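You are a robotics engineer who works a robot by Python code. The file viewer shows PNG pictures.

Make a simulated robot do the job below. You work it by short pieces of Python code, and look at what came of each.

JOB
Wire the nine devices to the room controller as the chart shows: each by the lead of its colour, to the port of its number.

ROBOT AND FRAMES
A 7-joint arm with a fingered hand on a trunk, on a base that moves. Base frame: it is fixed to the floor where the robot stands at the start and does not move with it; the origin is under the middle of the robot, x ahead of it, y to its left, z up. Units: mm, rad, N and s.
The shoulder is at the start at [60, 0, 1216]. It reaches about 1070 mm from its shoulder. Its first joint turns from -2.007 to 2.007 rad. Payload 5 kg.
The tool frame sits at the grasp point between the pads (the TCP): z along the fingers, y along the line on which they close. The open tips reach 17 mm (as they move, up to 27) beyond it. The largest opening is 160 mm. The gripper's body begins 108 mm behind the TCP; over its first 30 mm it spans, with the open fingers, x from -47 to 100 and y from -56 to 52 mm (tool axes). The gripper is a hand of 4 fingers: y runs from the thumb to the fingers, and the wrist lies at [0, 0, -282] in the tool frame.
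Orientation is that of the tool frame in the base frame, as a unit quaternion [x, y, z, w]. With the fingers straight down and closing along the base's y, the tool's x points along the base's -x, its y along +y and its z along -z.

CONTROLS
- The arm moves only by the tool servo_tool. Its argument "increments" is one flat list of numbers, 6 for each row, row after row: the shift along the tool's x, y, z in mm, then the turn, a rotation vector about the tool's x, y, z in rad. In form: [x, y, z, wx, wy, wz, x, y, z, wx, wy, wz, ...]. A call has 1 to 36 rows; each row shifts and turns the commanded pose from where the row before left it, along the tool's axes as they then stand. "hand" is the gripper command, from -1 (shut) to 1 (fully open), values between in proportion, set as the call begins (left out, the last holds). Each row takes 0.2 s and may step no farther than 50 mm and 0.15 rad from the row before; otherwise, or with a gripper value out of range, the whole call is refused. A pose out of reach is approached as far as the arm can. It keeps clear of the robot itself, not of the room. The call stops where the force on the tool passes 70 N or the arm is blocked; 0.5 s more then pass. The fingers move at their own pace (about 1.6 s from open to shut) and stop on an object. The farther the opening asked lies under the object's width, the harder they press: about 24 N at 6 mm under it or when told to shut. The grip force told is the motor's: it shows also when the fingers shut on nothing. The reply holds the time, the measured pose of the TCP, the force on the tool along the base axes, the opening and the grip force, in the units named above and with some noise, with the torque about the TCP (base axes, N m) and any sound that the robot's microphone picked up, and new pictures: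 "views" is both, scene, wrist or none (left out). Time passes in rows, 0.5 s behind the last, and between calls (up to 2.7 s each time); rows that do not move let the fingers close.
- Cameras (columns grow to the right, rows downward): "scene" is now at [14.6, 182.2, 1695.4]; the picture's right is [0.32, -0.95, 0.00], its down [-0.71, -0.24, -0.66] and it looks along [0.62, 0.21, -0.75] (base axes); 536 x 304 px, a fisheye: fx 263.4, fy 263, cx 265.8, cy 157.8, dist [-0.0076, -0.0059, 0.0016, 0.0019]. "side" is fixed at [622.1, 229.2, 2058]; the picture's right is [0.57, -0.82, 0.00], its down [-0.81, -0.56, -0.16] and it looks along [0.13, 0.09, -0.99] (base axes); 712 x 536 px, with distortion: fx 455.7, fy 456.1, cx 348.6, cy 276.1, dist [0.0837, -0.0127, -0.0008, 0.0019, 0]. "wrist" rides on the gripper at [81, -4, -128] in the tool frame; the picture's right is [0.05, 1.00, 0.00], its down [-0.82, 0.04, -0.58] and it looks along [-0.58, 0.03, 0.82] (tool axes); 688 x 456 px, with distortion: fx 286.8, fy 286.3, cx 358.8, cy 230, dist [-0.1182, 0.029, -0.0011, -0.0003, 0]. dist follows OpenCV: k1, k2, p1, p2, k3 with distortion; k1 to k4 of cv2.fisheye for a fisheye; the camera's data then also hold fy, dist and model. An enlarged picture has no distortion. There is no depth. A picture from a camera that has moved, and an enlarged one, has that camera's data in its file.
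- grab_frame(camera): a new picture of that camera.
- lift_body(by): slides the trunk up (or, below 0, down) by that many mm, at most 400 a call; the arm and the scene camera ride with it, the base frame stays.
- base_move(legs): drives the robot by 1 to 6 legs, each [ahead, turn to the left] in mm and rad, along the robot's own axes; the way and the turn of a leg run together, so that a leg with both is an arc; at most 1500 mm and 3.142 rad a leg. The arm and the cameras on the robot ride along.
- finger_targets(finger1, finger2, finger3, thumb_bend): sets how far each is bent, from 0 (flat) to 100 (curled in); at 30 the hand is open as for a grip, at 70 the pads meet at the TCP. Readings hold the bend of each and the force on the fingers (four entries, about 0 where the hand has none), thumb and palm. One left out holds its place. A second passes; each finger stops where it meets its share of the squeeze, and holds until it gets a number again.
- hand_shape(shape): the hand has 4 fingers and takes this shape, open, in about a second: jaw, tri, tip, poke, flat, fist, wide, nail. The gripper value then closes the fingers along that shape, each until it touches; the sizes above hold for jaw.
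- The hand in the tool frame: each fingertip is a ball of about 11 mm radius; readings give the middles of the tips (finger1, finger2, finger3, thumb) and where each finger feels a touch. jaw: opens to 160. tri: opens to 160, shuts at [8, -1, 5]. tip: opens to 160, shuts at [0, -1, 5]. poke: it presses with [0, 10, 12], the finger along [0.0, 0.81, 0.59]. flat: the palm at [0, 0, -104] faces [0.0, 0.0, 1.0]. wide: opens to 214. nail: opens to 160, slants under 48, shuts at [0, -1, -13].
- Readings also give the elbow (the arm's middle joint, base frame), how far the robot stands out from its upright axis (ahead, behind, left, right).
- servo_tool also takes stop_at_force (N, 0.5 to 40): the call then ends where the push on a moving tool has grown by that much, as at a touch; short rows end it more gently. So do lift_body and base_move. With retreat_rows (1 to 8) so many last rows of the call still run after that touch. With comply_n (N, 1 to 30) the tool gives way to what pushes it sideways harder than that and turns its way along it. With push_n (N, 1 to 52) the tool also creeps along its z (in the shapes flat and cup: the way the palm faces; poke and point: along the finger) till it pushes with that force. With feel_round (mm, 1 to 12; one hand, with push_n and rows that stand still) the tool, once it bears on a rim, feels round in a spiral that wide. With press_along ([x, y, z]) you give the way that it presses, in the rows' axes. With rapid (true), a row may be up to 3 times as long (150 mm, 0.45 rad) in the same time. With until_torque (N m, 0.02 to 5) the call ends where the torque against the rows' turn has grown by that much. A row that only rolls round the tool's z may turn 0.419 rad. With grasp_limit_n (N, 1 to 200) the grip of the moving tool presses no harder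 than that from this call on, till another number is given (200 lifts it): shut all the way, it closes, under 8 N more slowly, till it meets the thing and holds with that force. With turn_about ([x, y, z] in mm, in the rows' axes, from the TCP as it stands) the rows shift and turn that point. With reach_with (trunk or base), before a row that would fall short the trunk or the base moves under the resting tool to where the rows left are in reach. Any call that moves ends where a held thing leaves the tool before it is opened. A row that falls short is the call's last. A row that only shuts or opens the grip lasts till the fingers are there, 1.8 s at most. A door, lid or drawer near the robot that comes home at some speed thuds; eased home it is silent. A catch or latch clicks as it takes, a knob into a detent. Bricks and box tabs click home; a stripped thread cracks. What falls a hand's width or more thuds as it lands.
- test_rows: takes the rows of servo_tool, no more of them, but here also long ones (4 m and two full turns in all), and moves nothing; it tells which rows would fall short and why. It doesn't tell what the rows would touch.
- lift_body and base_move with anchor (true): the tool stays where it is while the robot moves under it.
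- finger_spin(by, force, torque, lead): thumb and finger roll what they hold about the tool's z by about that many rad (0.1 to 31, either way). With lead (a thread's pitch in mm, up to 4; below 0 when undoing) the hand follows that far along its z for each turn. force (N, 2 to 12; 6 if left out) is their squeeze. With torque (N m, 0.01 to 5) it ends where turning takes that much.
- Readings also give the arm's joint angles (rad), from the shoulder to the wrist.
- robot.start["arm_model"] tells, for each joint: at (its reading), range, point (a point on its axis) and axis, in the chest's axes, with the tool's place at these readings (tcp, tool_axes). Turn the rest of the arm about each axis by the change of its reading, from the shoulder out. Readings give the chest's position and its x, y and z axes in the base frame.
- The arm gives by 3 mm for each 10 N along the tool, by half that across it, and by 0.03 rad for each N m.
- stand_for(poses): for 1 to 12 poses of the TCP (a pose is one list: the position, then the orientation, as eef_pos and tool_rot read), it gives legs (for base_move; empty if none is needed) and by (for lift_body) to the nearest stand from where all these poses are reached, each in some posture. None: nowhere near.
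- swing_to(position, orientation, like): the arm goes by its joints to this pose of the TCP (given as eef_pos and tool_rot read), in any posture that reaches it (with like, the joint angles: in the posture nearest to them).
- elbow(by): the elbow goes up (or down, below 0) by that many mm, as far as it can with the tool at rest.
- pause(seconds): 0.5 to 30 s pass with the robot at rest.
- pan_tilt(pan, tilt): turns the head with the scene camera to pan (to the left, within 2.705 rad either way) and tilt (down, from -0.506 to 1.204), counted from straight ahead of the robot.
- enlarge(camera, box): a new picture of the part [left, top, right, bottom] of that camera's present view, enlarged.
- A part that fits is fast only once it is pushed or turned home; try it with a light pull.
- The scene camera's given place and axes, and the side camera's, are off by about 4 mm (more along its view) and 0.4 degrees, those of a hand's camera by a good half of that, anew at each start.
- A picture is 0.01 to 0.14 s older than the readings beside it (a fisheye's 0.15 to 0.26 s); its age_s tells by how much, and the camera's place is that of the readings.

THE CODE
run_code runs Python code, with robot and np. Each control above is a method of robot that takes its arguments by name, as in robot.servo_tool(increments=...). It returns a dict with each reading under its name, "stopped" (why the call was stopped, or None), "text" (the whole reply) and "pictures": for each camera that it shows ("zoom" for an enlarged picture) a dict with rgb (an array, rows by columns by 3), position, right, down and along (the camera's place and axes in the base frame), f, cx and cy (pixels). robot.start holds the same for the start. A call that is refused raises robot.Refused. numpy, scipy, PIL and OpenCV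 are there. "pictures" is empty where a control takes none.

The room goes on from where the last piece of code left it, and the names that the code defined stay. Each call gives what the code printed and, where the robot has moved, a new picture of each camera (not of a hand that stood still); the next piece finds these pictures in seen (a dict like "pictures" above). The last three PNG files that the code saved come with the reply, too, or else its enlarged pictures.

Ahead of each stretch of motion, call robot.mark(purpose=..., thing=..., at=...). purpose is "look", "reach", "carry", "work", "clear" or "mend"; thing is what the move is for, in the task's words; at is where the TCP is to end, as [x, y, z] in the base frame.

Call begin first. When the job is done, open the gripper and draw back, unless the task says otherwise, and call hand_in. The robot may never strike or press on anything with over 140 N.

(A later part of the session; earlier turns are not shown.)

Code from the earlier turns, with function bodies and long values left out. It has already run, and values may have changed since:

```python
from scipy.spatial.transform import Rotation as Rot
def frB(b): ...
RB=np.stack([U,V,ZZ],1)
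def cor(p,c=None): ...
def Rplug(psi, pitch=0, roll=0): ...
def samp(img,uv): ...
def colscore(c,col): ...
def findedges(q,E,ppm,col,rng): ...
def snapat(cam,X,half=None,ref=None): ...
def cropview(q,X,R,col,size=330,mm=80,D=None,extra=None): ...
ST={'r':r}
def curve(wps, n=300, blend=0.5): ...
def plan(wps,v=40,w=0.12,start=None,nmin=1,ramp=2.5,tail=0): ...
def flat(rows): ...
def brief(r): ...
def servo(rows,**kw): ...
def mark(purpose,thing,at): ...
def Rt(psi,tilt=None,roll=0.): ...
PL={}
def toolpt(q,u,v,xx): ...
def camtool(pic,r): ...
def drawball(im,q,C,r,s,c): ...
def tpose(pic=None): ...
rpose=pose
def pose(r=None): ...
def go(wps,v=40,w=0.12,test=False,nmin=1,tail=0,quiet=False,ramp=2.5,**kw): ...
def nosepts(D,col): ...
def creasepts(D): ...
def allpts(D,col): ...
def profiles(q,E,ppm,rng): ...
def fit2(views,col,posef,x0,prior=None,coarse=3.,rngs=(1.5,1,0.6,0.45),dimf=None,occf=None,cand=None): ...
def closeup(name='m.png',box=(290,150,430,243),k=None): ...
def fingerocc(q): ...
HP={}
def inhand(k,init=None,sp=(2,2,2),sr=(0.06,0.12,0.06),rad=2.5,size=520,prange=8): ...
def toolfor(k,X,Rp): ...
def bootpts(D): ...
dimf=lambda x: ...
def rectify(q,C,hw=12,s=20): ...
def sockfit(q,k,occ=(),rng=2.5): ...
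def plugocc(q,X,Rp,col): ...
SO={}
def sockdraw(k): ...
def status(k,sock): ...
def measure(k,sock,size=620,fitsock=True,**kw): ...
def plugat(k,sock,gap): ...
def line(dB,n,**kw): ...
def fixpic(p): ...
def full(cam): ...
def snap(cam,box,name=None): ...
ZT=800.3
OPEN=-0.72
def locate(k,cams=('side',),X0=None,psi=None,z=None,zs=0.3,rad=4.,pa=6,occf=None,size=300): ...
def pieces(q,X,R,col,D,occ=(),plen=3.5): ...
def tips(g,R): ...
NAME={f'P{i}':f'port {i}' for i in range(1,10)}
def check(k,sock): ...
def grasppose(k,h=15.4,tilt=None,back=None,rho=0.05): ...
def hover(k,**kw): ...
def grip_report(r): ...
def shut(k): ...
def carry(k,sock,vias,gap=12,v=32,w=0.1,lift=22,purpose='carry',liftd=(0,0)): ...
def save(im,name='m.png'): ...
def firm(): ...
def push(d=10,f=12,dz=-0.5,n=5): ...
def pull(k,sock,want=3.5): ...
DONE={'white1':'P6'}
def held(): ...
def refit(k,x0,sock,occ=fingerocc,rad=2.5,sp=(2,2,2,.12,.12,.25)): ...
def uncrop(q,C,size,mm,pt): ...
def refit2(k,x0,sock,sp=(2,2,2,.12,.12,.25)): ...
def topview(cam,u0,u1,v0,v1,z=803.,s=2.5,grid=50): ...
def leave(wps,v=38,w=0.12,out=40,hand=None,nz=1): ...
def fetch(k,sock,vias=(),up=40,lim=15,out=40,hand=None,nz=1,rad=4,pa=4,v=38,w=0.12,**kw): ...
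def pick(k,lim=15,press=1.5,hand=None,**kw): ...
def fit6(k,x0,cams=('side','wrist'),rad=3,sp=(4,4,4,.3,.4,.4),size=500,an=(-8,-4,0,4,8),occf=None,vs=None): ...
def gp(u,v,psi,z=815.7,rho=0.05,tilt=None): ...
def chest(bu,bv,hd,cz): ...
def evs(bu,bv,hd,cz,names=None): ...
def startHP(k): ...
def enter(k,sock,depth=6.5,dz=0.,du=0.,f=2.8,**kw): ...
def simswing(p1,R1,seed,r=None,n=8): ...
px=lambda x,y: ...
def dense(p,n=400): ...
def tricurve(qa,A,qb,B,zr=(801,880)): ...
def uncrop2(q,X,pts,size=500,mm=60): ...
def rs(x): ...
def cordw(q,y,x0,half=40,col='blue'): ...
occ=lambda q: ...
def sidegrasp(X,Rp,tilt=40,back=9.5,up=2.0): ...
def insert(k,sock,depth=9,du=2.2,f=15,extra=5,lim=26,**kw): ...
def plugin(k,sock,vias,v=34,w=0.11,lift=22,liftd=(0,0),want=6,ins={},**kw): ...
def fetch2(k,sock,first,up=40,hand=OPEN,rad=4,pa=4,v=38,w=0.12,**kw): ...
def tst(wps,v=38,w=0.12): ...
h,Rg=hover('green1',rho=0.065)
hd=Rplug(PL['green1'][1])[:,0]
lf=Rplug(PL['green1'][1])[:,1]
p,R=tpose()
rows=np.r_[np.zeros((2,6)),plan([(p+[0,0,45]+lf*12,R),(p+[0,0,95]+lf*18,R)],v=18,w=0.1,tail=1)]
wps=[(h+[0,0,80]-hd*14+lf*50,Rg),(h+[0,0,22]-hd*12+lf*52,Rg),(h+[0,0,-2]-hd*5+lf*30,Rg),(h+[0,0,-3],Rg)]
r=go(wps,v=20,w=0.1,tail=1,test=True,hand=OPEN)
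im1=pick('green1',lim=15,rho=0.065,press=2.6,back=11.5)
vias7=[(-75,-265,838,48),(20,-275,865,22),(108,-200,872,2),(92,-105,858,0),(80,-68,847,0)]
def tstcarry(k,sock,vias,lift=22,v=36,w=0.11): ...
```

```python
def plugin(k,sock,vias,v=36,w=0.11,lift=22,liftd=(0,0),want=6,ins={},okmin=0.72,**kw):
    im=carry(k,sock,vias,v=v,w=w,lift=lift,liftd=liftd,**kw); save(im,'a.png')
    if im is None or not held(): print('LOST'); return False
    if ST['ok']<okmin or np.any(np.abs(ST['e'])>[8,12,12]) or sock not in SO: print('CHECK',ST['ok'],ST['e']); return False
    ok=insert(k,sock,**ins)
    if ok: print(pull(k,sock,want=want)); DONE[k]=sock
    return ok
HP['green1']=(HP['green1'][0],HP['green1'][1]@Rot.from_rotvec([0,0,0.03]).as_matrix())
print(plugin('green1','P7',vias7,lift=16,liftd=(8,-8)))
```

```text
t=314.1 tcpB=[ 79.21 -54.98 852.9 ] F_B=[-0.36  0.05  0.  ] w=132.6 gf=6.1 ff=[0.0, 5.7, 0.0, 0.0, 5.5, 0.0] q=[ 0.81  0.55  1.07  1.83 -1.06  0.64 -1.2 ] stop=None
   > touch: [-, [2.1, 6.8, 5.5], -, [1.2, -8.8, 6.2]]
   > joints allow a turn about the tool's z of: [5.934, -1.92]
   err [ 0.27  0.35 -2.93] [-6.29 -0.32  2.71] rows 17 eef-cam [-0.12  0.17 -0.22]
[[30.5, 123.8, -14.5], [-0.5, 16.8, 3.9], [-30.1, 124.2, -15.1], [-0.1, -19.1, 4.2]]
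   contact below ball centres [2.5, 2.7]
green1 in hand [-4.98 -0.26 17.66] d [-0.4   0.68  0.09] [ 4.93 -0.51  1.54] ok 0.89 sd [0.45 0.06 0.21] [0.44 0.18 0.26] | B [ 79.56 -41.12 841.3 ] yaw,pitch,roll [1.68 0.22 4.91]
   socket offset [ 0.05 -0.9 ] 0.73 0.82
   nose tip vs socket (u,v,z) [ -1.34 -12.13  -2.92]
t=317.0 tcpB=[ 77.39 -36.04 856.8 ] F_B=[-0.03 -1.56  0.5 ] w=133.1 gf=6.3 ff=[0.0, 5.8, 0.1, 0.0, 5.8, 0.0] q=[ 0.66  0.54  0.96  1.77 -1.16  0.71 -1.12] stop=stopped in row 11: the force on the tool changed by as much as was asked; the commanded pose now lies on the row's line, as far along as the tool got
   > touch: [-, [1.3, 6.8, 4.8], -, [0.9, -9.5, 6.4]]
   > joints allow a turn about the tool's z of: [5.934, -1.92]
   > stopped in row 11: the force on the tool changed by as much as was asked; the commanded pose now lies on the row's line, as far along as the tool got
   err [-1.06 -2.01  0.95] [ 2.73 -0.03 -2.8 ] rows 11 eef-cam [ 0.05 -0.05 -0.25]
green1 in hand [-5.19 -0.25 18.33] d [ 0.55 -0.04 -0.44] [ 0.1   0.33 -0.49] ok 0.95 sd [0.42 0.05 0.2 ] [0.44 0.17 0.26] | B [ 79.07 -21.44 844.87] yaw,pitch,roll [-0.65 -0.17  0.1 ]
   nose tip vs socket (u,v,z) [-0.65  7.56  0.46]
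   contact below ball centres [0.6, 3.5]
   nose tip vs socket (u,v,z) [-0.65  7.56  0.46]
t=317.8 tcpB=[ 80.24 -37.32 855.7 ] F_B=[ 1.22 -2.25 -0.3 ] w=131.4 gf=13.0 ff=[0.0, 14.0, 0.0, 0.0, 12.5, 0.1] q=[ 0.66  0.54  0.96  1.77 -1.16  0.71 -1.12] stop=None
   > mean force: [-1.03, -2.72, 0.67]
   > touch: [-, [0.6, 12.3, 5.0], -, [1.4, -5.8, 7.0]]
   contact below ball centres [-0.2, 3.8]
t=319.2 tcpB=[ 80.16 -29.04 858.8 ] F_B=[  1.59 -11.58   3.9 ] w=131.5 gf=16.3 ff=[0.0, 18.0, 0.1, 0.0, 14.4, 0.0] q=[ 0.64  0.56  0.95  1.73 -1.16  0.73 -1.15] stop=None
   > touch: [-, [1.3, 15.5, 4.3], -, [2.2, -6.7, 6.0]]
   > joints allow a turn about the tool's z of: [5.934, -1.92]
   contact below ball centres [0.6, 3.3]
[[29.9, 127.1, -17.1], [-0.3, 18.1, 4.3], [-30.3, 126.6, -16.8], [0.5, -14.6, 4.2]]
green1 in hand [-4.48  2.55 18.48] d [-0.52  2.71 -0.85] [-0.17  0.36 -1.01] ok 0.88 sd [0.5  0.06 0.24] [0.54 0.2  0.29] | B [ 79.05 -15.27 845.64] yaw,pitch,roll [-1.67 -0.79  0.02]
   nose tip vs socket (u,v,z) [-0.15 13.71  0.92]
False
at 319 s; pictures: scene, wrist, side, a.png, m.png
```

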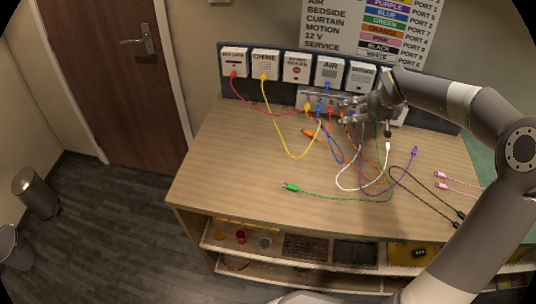

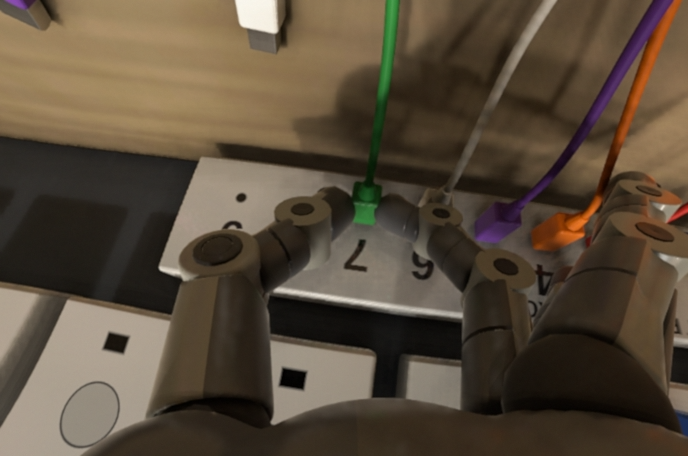

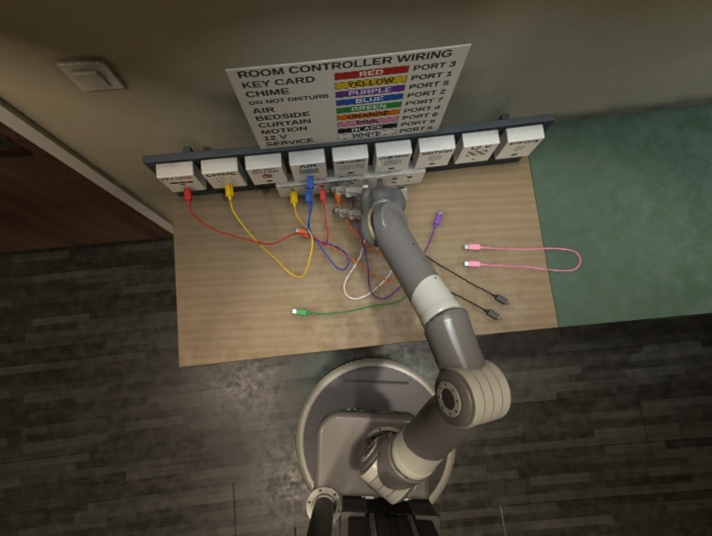

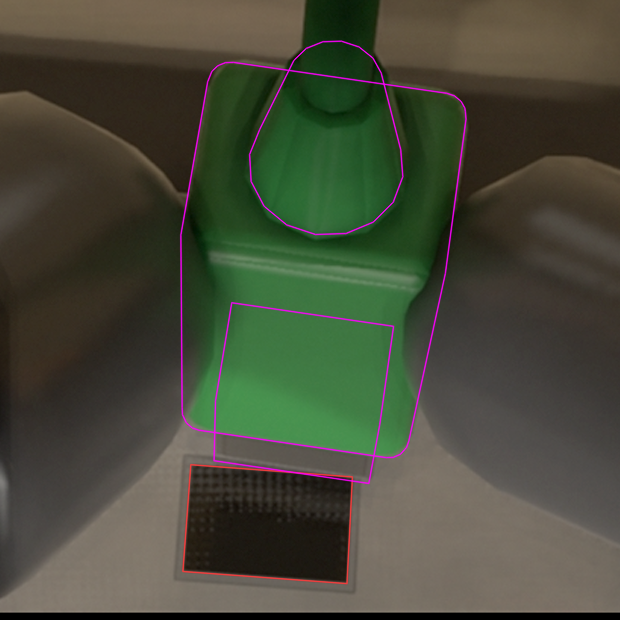

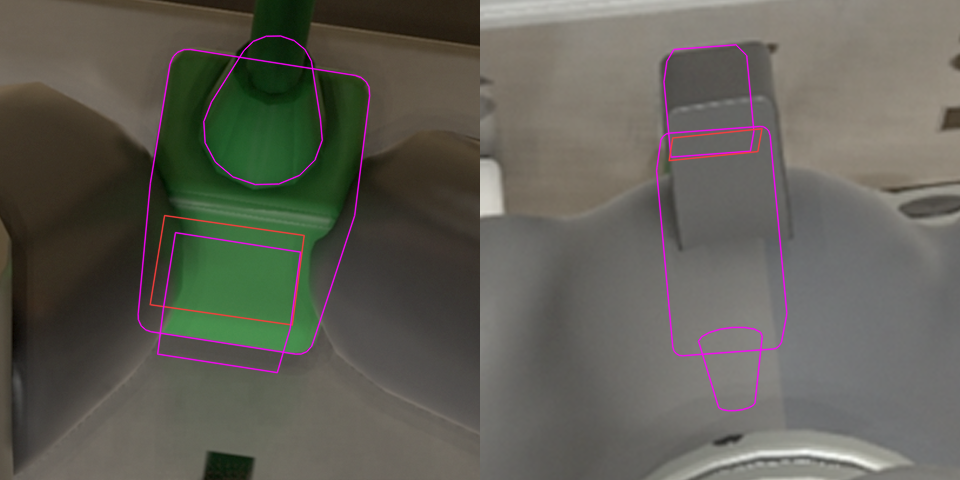

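```python
r=line([0.8,3.2,0.2],4,stop_at_force=9); grip_report(r); print(r['fingertips']); save(check('green1','P7'))
if 'heard' in r['text']: print(pull('green1','P7',want=6)); DONE['green1']='P7'
```

```text
t=320.2 tcpB=[ 80.74 -27.29 857.2 ] F_B=[  1.51 -13.5    4.5 ] w=131.4 gf=16.8 ff=[0.0, 18.5, 0.1, 0.0, 14.3, 0.0] q=[ 0.64  0.56  0.95  1.73 -1.16  0.73 -1.16] stop=None
   > touch: [-, [1.3, 14.8, 5.0], -, [2.2, -6.6, 6.0]]
   > joints allow a turn about the tool's z of: [5.934, -1.92]
   > heard: snap
   contact below ball centres [1.1, 3.3]
[[29.9, 127.1, -17.1], [-0.3, 18.1, 4.3], [-30.3, 126.6, -16.8], [0.5, -14.6, 4.2]]
green1 in hand [-4.41  2.67 18.21] d [-0.21  0.14  0.17] [ 0.4  -0.27  0.57] ok 0.81 sd [0.51 0.06 0.24] [0.56 0.21 0.3 ] | B [ 79.45 -13.47 844.39] yaw,pitch,roll [-0.89 -0.6   0.52]
   nose tip vs socket (u,v,z) [-0.15 15.53 -0.24]
t=321.3 tcpB=[ 81.47 -28.59 857.6 ] F_B=[0.5  3.93 3.1 ] w=131.4 gf=13.9 ff=[0.0, 16.3, 0.1, 0.0, 11.5, 0.1] q=[ 0.65  0.55  0.95  1.74 -1.16  0.72 -1.14] stop=None
   > mean force: [2.29, 1.88, 2.25]
   > touch: [-, [0.9, 14.3, 4.5], -, [2.0, -5.9, 5.7]]
   > joints allow a turn about the tool's z of: [5.934, -1.92]
   PULL 3.0 N, moved -1.3
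True
at 321 s; pictures: scene, wrist, side, m.png
```

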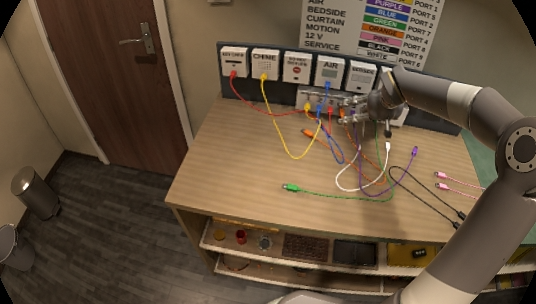

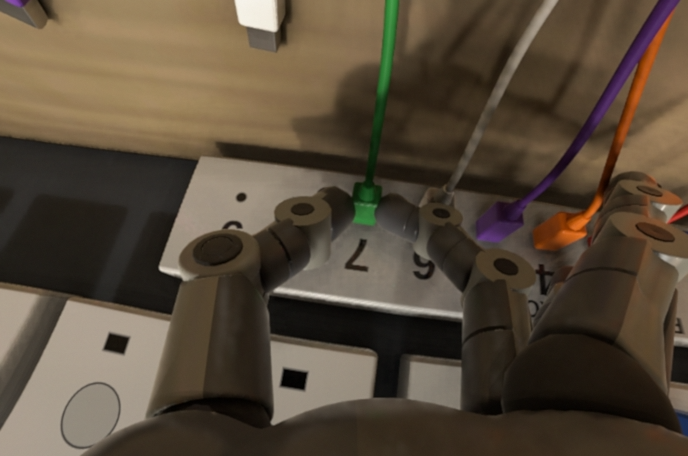

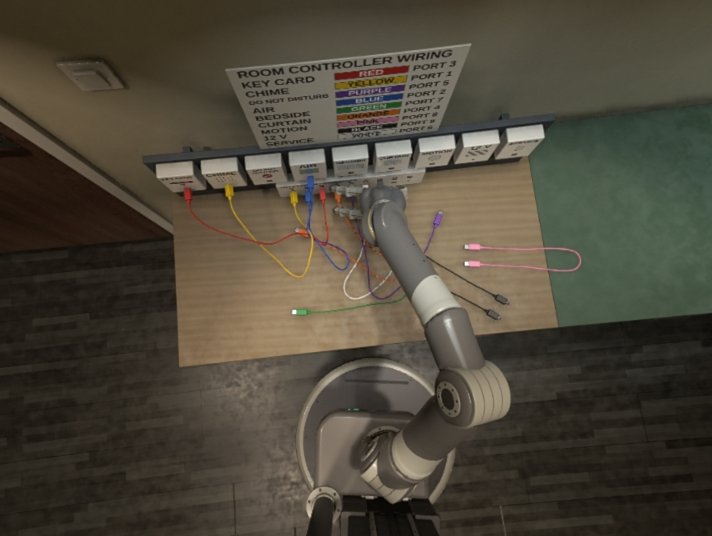

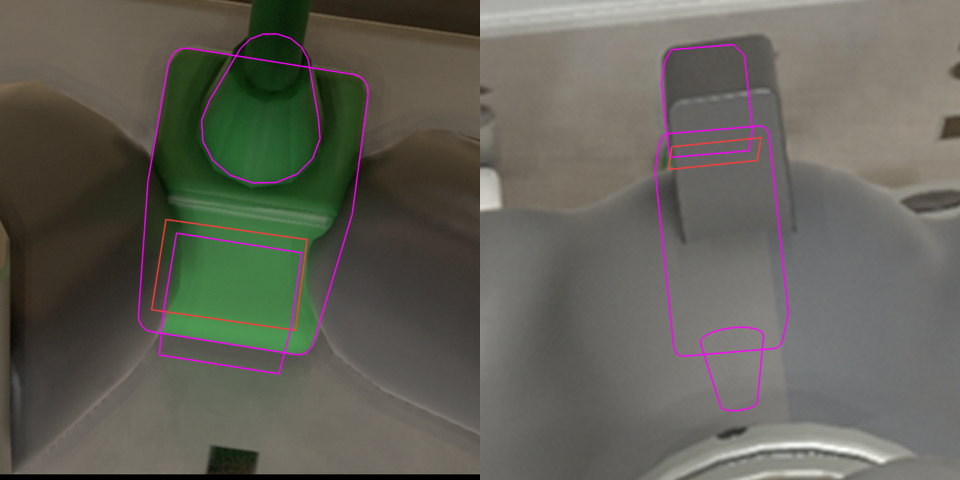

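```python
def leave(wps,v=38,w=0.12,out=40,hand=None,nz=1,pre=None):
    p,R=rpose(); rows0=np.zeros((nz,6))
    if pre is not None: d=RB@np.array(pre,float); rows0[:,:3]=R.T@d/nz; p=p+d
    a=p-R[:,2]*out+[0,0,5]
    rows=np.r_[rows0,plan([(a,R)]+wps,v,w,start=(p,R),tail=1)]
    if len(rows)>36: print('too long',len(rows)); return
    t=robot.test_rows(increments=flat(rows))
    if 'every row is in reach' not in t['text']: print(len(rows),t['text']); return
    r=servo(rows,hand=OPEN if hand is None else hand,grasp_limit_n=200); brief(r); print('   err',RB.T@(rpose()[0]-wps[-1][0])); return r
def fetch(k,sock,vias=(),up=40,out=40,hand=None,nz=1,rad=4,pa=4,v=38,w=0.12,pre=None,**kw):
    h,R=hover(k,**kw); print(tips(*grasppose(k,**kw)))
    mark('reach',f'{k[:-1]} lead, plug for '+NAME[sock],grasppose(k,**kw)[0])
    r=leave(list(vias)+[(h+[0,0,up],R),(h,R)],out=out,hand=hand,nz=nz,v=v,w=w,pre=pre)
    if r is None or r['stopped']: return False
    Xs=PL[k][0]; save(locate(k,('wrist',),size=500,rad=rad,pa=pa,zs=1.2)); Xw,pw=PL[k]; hd=Rplug(pw)[:,0]
    PL[k]=(Xw+hd*((Xs-Xw)@hd)*0.5,pw); return np.linalg.norm(Xw-Xs)<5.5
im=locate('purple1',('side',),X0=frB([234.5,-109.5,807]),psi=np.radians(-24),rad=2,pa=4,size=500); save(im,'a.png')
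print(fetch('purple1','D3',up=30,pre=(3,0,1.5),rho=0.062))
save(topview('side',-250,400,-440,0,s=2),'b.png')
```

```text
purple1 [ 234.59 -108.68  806.98] -26.9 moved [ 0.09  0.82 -0.02] ok 0.73
{'f1': array([100.62, -98.46, 814.02]), 'f3': array([121.12, -53.42, 847.94]), 'cam': array([ 167.06, -250.7 ,  852.2 ])}
t=323.8 tcpB=[ 220.38 -134.32  842.6 ] F_B=[-0.02  0.28  0.  ] w=23.0 gf=0.1 ff=[0.0, 0.1, 0.0, 0.0, 0.0, 0.1] q=[ 0.93  0.35  0.9   1.99 -1.04  0.55 -0.83] stop=None
   > joints allow a turn about the tool's z of: [5.76, -2.269]
   err [-1.8  -2.58 -1.2 ]
purple1 [ 234.99 -107.84  806.28] -26.5 moved [ 0.41  0.84 -0.7 ] ok 0.77
True
at 324 s; pictures: scene, wrist, side, a.png, m.png, b.png
```

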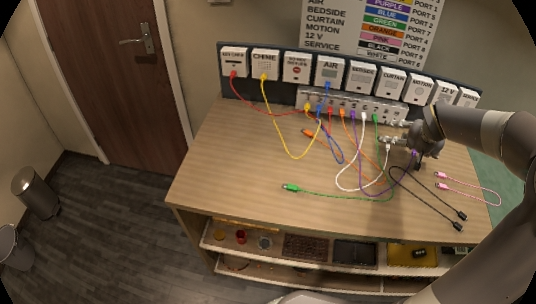

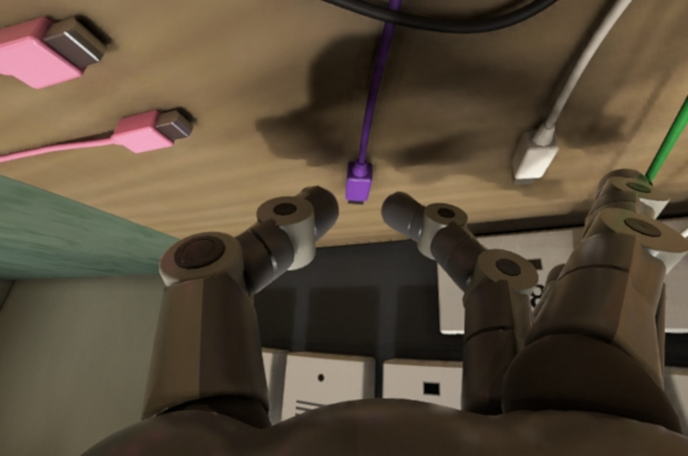

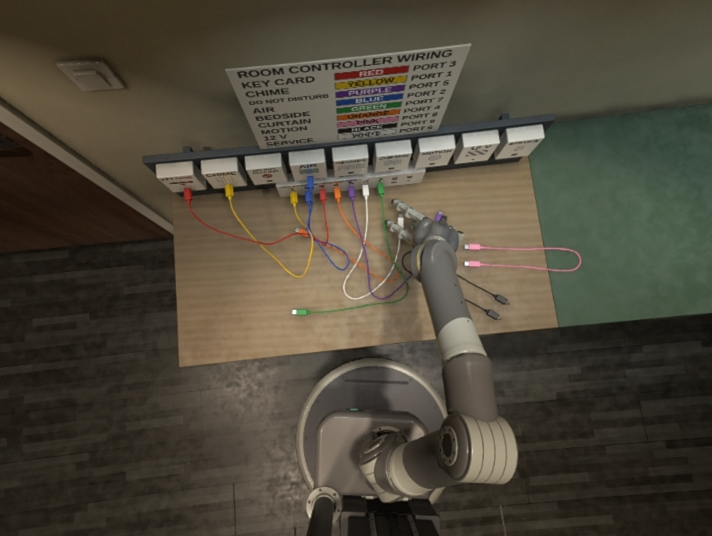

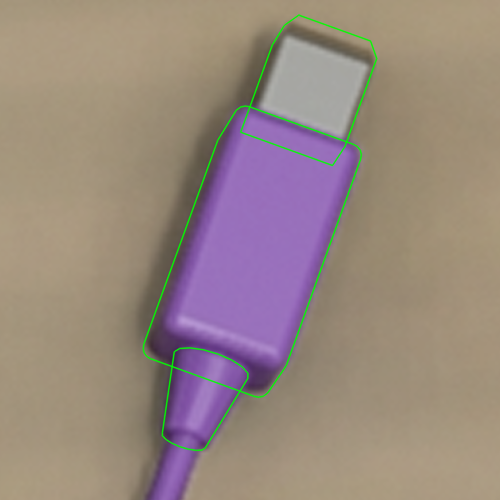

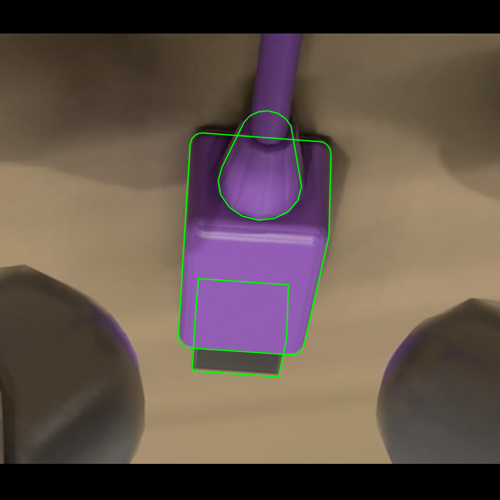

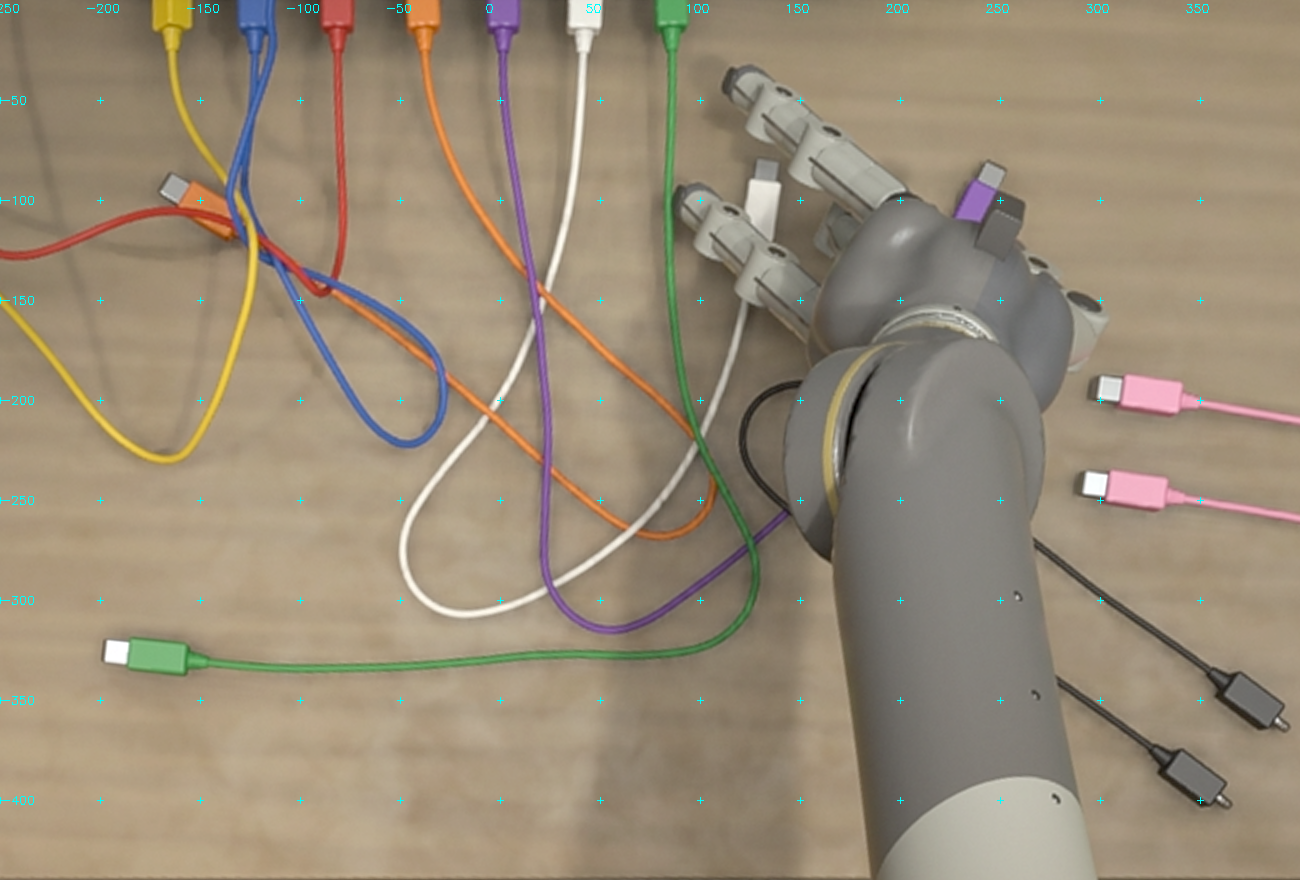

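```python
im=locate('white2',('wrist',),X0=frB([129,-108,807]),psi=np.radians(-6),rad=5,pa=8,size=400,zs=0.5); save(im,'b.png')
im1=pick('purple1',lim=12,rho=0.062,press=2.4,back=10); print(held()); save(im1)
```

```text
white2 [ 128.76 -107.73  806.6 ] -7.7 moved [-0.24  0.27 -0.4 ] ok 0.74
t=325.6 tcpB=[ 228.63 -117.65  820.6 ] F_B=[ 0.79 -0.16  3.  ] w=23.0 gf=0.1 ff=[0.0, 0.0, 0.0, 0.1, 2.5, 0.0] q=[ 0.85  0.42  0.82  1.96 -1.14  0.51 -0.75] stop=None
   > touch: [-, -, -, [8.4, -26.7, 18.7]]
   > joints allow a turn about the tool's z of: [5.76, -2.269]
   err [0.63 1.53 3.13] [ 2.89 -4.55  1.5 ] rows 9 eef-cam [-0.25  0.07  0.22]
t=326.5 tcpB=[ 228.79 -117.92  820.2 ] F_B=[0.56 0.04 2.  ] w=132.7 gf=5.0 ff=[0.1, 3.9, 0.1, 0.1, 6.3, 0.0] q=[ 0.85  0.42  0.82  1.96 -1.14  0.51 -0.75] stop=None
   > mean force: [0.51, -0.4, 2.45]
   > touch: [-, [1.0, 7.4, 5.6], -, [2.6, -13.0, 9.8]]
[[29.6, 123.8, -14.9], [-0.3, 16.9, 3.4], [-30.1, 124.8, -15.4], [-0.3, -18.4, 3.0]] [2.0, 68.0, 2.0, 66.0]
   contact below ball centres [2.4, 7.3]
purple1 in hand [-3.13 -1.   16.01] d [0.45 0.54 2.32] [ 0.5  -0.63  0.14] ok 0.83 sd [0.8  0.11 0.34] [0.51 0.17 0.25] | B [ 234.9  -107.8   808.61] yaw,pitch,roll [-26.38   0.63   0.5 ]
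True
at 327 s; pictures: scene, wrist, side, b.png, m.png
```

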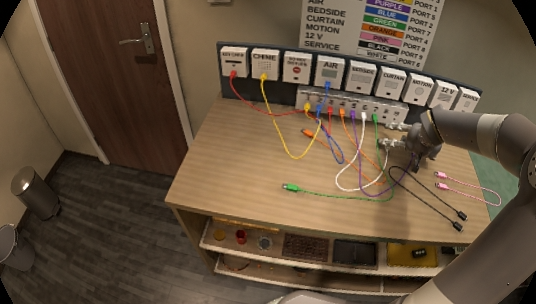

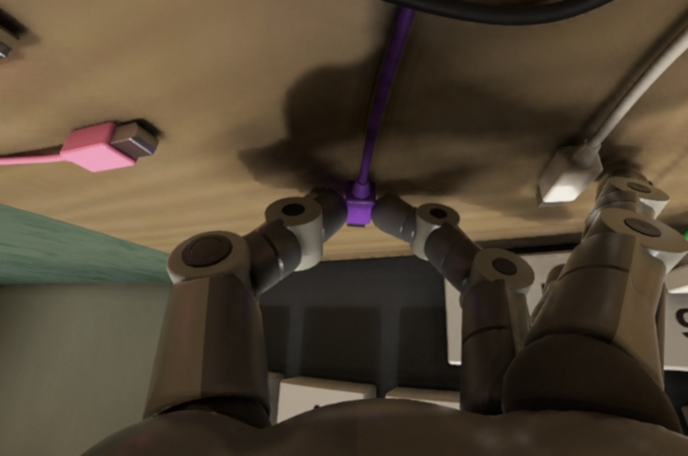

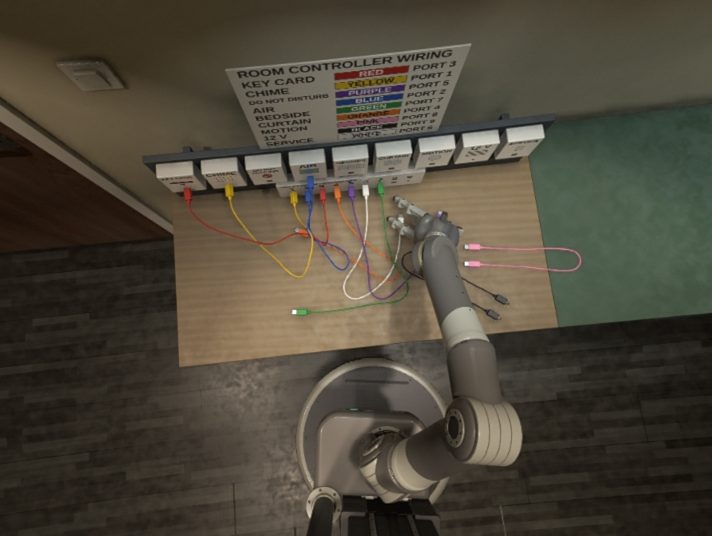

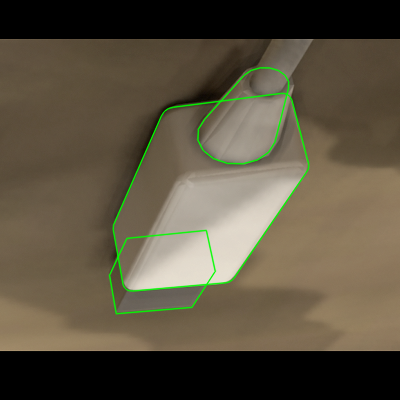

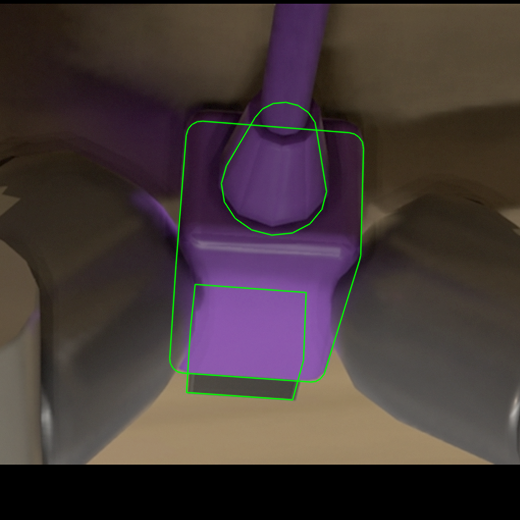

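```python
def seat(k,ks,lift=36,deep=10.5,lim=20,fwd=5,f=15,mid=None):
    p,R=tpose(); X=p+R@HP[k][0]; X[2]=ZT+6.7; HP[k]=(R.T@(X-p),HP[k][1])
    Xs,ps=PL[ks]; Rs=Rplug(ps); T=Xs+fwd*Rs[:,0]; T[2]=ZT+13.35+6.7
    a,Ra=toolfor(k,T,Rs); Rm=Rot.from_rotvec(0.5*Rot.from_matrix(Ra@R.T).as_rotvec()).as_matrix()@R
    mark('carry',f'{k[:-1]} lead, seat the plug in the grip',a-[0,0,4.5])
    r=go([(p+[0,0,lift*0.7]+(a-p)*[0.08,0.08,0],R),((p+a)*[.5,.5,0]+[0,0,p[2]+lift],Rm),(a+[0,0,14]+(p-a)*[0.06,0.06,0],Ra),(a+[0,0,4],Ra)],v=22,w=0.09,test=True,tail=1,grasp_limit_n=lim)
    if r is None or r['stopped'] or not held(): return False
    p,R=tpose(); d=RB.T@(a-p); r=line([d[0],d[1],d[2]-deep],5,stop_at_force=f); grip_report(r)
    if not held(): return False
    r=firm(); p,R=tpose(); ft=np.array(r['fingertips']); h=R.T@(T-p); h[1]=(ft[1,1]+ft[3,1])/2+0.8
    HP[k]=(h,R.T@Rs); save(inhand(k,rad=3,sp=(2,2,2),sr=(0.06,0.06,0.1))); return True
print(seat('purple1','white2'))
```

```text
t=328.5 tcpB=[ 125.68 -114.17  836.7 ] F_B=[-0.13 -0.15 -0.3 ] w=132.3 gf=3.9 ff=[0.0, 3.9, 0.0, 0.0, 3.9, 0.1] q=[ 0.96  0.42  1.07  2.   -0.98  0.51 -1.09] stop=None
   > touch: [-, [1.1, 6.9, 5.2], -, [1.5, -8.4, 5.2]]
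   > joints allow a turn about the tool's z of: [5.934, -2.094]
   err [-1.35 -0.13 -0.69] [-6.44  9.52 -2.38] rows 9 eef-cam [-0.04  0.09 -0.05]
t=330.0 tcpB=[ 129.39 -113.55  823.8 ] F_B=[ 0.51 -0.18  2.3 ] w=131.2 gf=2.1 ff=[0.0, 1.9, 0.0, 0.0, 1.8, 0.0] q=[ 0.93  0.43  1.03  2.02 -1.01  0.47 -1.05] stop=None
   > touch: [-, [0.2, 7.1, 2.9], -, [0.2, -9.0, 2.6]]
   > joints allow a turn about the tool's z of: [5.934, -2.094]
   contact below ball centres [0.8, -0.5]
False
at 330 s; pictures: scene, wrist, side
```

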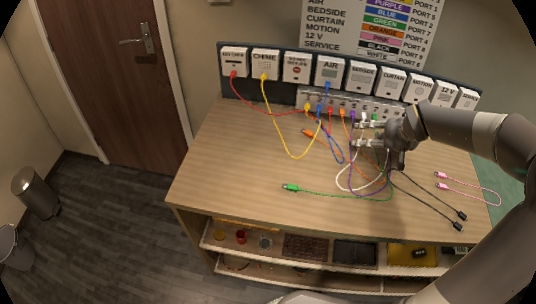

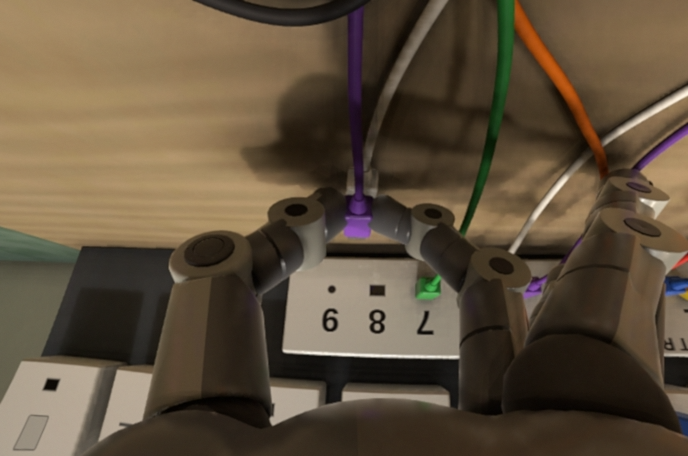

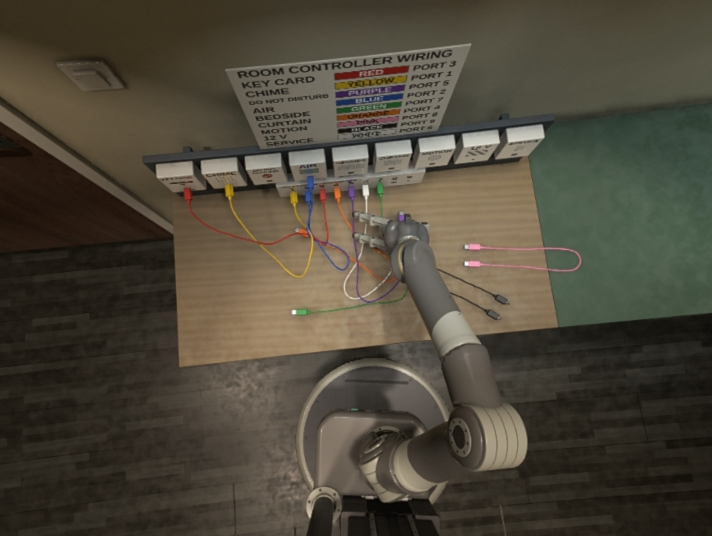

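```python
def refirm(k,T,Rs):
    r=firm(); p,R=tpose(); ft=np.array(r['fingertips']); h=R.T@(T-p); h[1]=(ft[1,1]+ft[3,1])/2+0.8
    HP[k]=(h,R.T@Rs); print(r['fingertips']); save(inhand(k,rad=3,sp=(2,2,2),sr=(0.06,0.06,0.1)))
Xs,ps=PL['white2']; T=Xs+5*Rplug(ps)[:,0]; T[2]=ZT+20.05
refirm('purple1',T,Rplug(ps))
vias3=[(95,-150,880,0),(20,-190,930,8),(-90,-195,958,14),(-185,-135,960,8),(-207,-72,948,0)]
print(tstcarry('purple1','D3',vias3))
save(topview('side',-250,400,-440,0,s=2),'b.png')
```

```text
t=331.3 tcpB=[ 130.03 -113.58  824.  ] F_B=[ 0.31 -0.4   3.4 ] w=128.9 gf=10.6 ff=[0.0, 9.7, 0.0, 0.1, 10.9, 0.0] q=[ 0.93  0.43  1.03  2.02 -1.01  0.48 -1.05] stop=None
   > mean force: [0.47, -0.47, 2.9]
   > touch: [-, [-0.2, 9.9, 2.2], -, [0.0, -5.4, 2.7]]
   contact below ball centres [-1.2, -0.1]
[[28.8, 126.5, -17.5], [0.5, 14.0, 3.1], [-30.3, 126.3, -16.2], [0.3, -12.2, 2.7]]
purple1 in hand [-7.52  1.84  8.53] d [0.3  0.16 0.89] [-1.27  0.41  1.31] ok 1.0 sd [1.87 0.65 0.68] [1.68 0.35 4.75] | B [ 129.35 -102.45  821.24] yaw,pitch,roll [-6.4  -0.42 -1.27]
(19, 'every row is in reach')
at 331 s; pictures: scene, wrist, side, m.png, b.png
```

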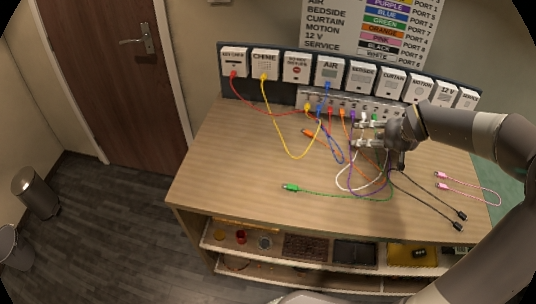

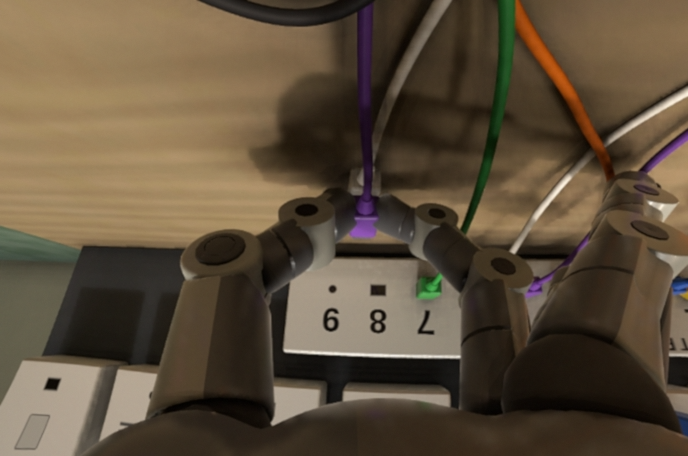

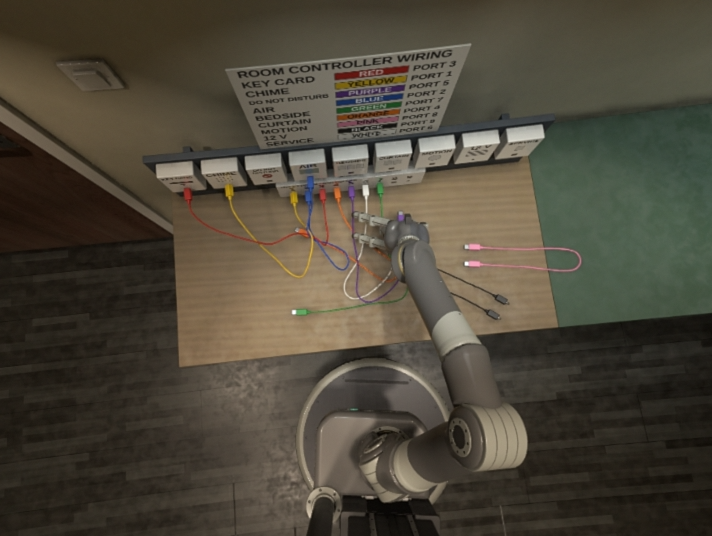

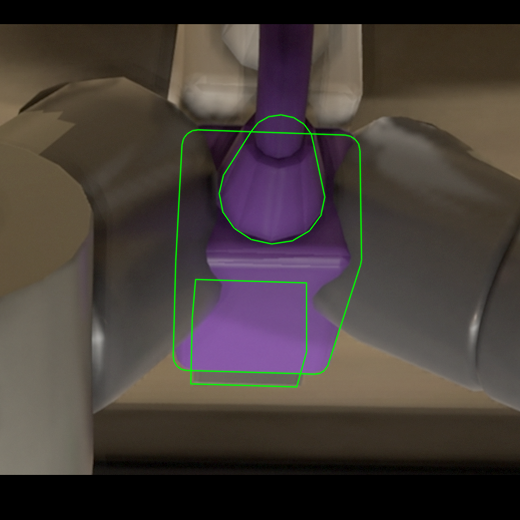

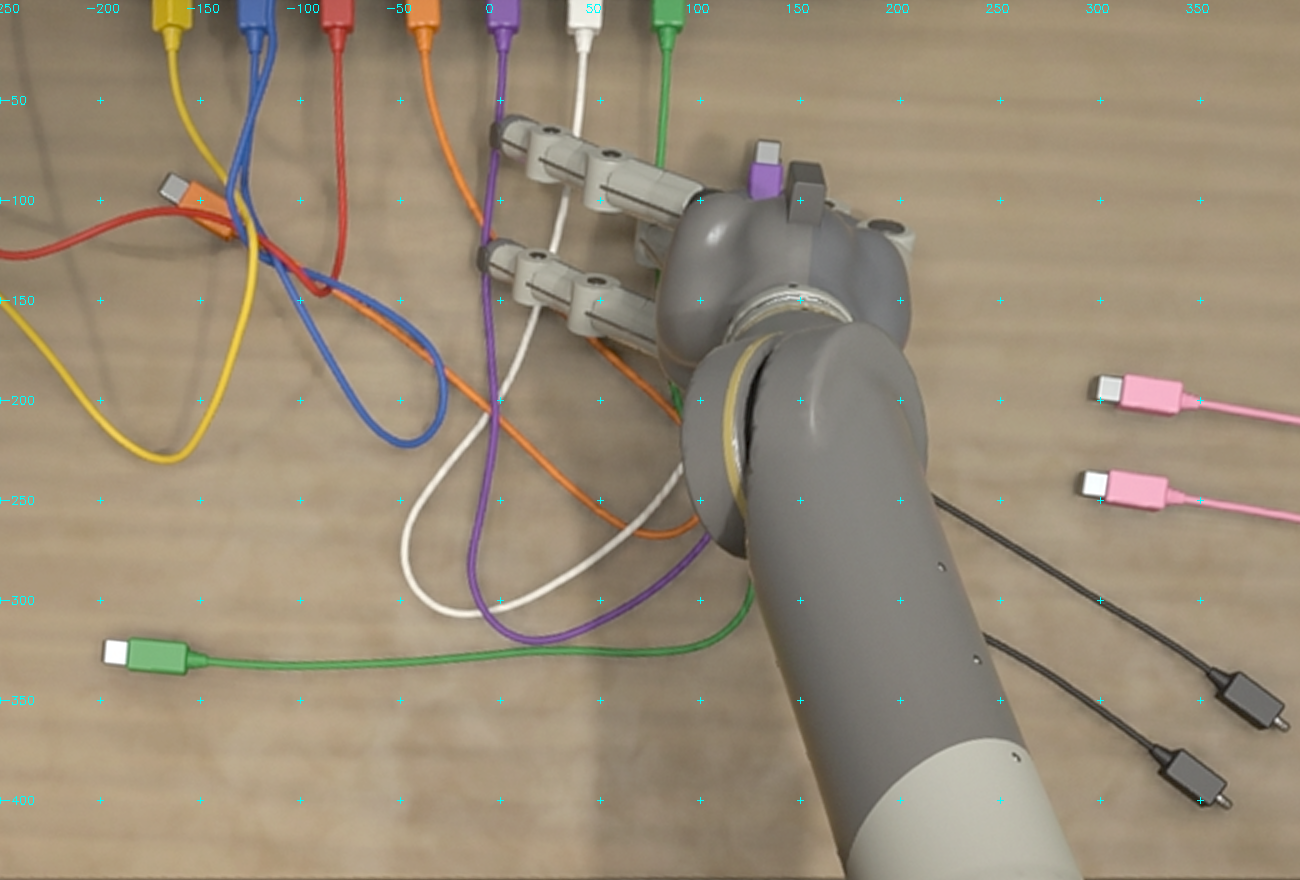

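```python
vias3=[(100,-150,895,0),(20,-190,940,8),(-90,-195,962,14),(-185,-135,962,8),(-207,-72,948,0)]
im=carry('purple1','D3',vias3,v=30,w=0.1,lift=38,liftd=(0,-8)); save(im); print(held())
a=cor(snapat('side',ST['plug'][0],40)); save(cropview(a,*ST['plug'],'purple',size=600,mm=70,extra=sockdraw('D3')),'a.png')
save(topview('side',-350,400,-440,0,s=1.8),'b.png')
```

```text
t=337.6 tcpB=[-207.91  -52.42  945.2 ] F_B=[ 0.11 -0.49  0.2 ] w=128.2 gf=9.9 ff=[0.1, 9.6, 0.0, 0.1, 9.9, 0.0] q=[-0.18  0.38  0.48  1.55 -0.83  0.89 -1.04] stop=None
   > touch: [-, [-0.8, 11.2, 3.2], -, [-0.1, -5.4, 2.8]]
   > joints allow a turn about the tool's z of: [5.411, -2.094]
   err [-1.91 -0.43 -2.55] [-1.5  -4.1   7.01] rows 20 eef-cam [0.04 0.38 0.52]
[[28.8, 126.5, -17.5], [0.5, 14.0, 3.1], [-30.3, 126.3, -16.2], [0.3, -12.2, 2.7]]
   contact below ball centres [-0.6, -0.2]
purple1 in hand [-7.45  2.21  8.53] d [-0.06  0.37 -0.04] [-0.16 -0.79  0.17] ok 0.9 sd [1.88 0.46 0.66] [1.21 0.4  3.19] | B [-210.37  -41.96  941.8 ] yaw,pitch,roll [ 0.58  0.71 -0.4 ]
   socket offset [-0.45  0.75] 0.72 1.0
   nose tip vs socket (u,v,z) [ -2.2  -12.58  -4.01]
True
at 338 s; pictures: scene, wrist, side, m.png, a.png, b.png
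```

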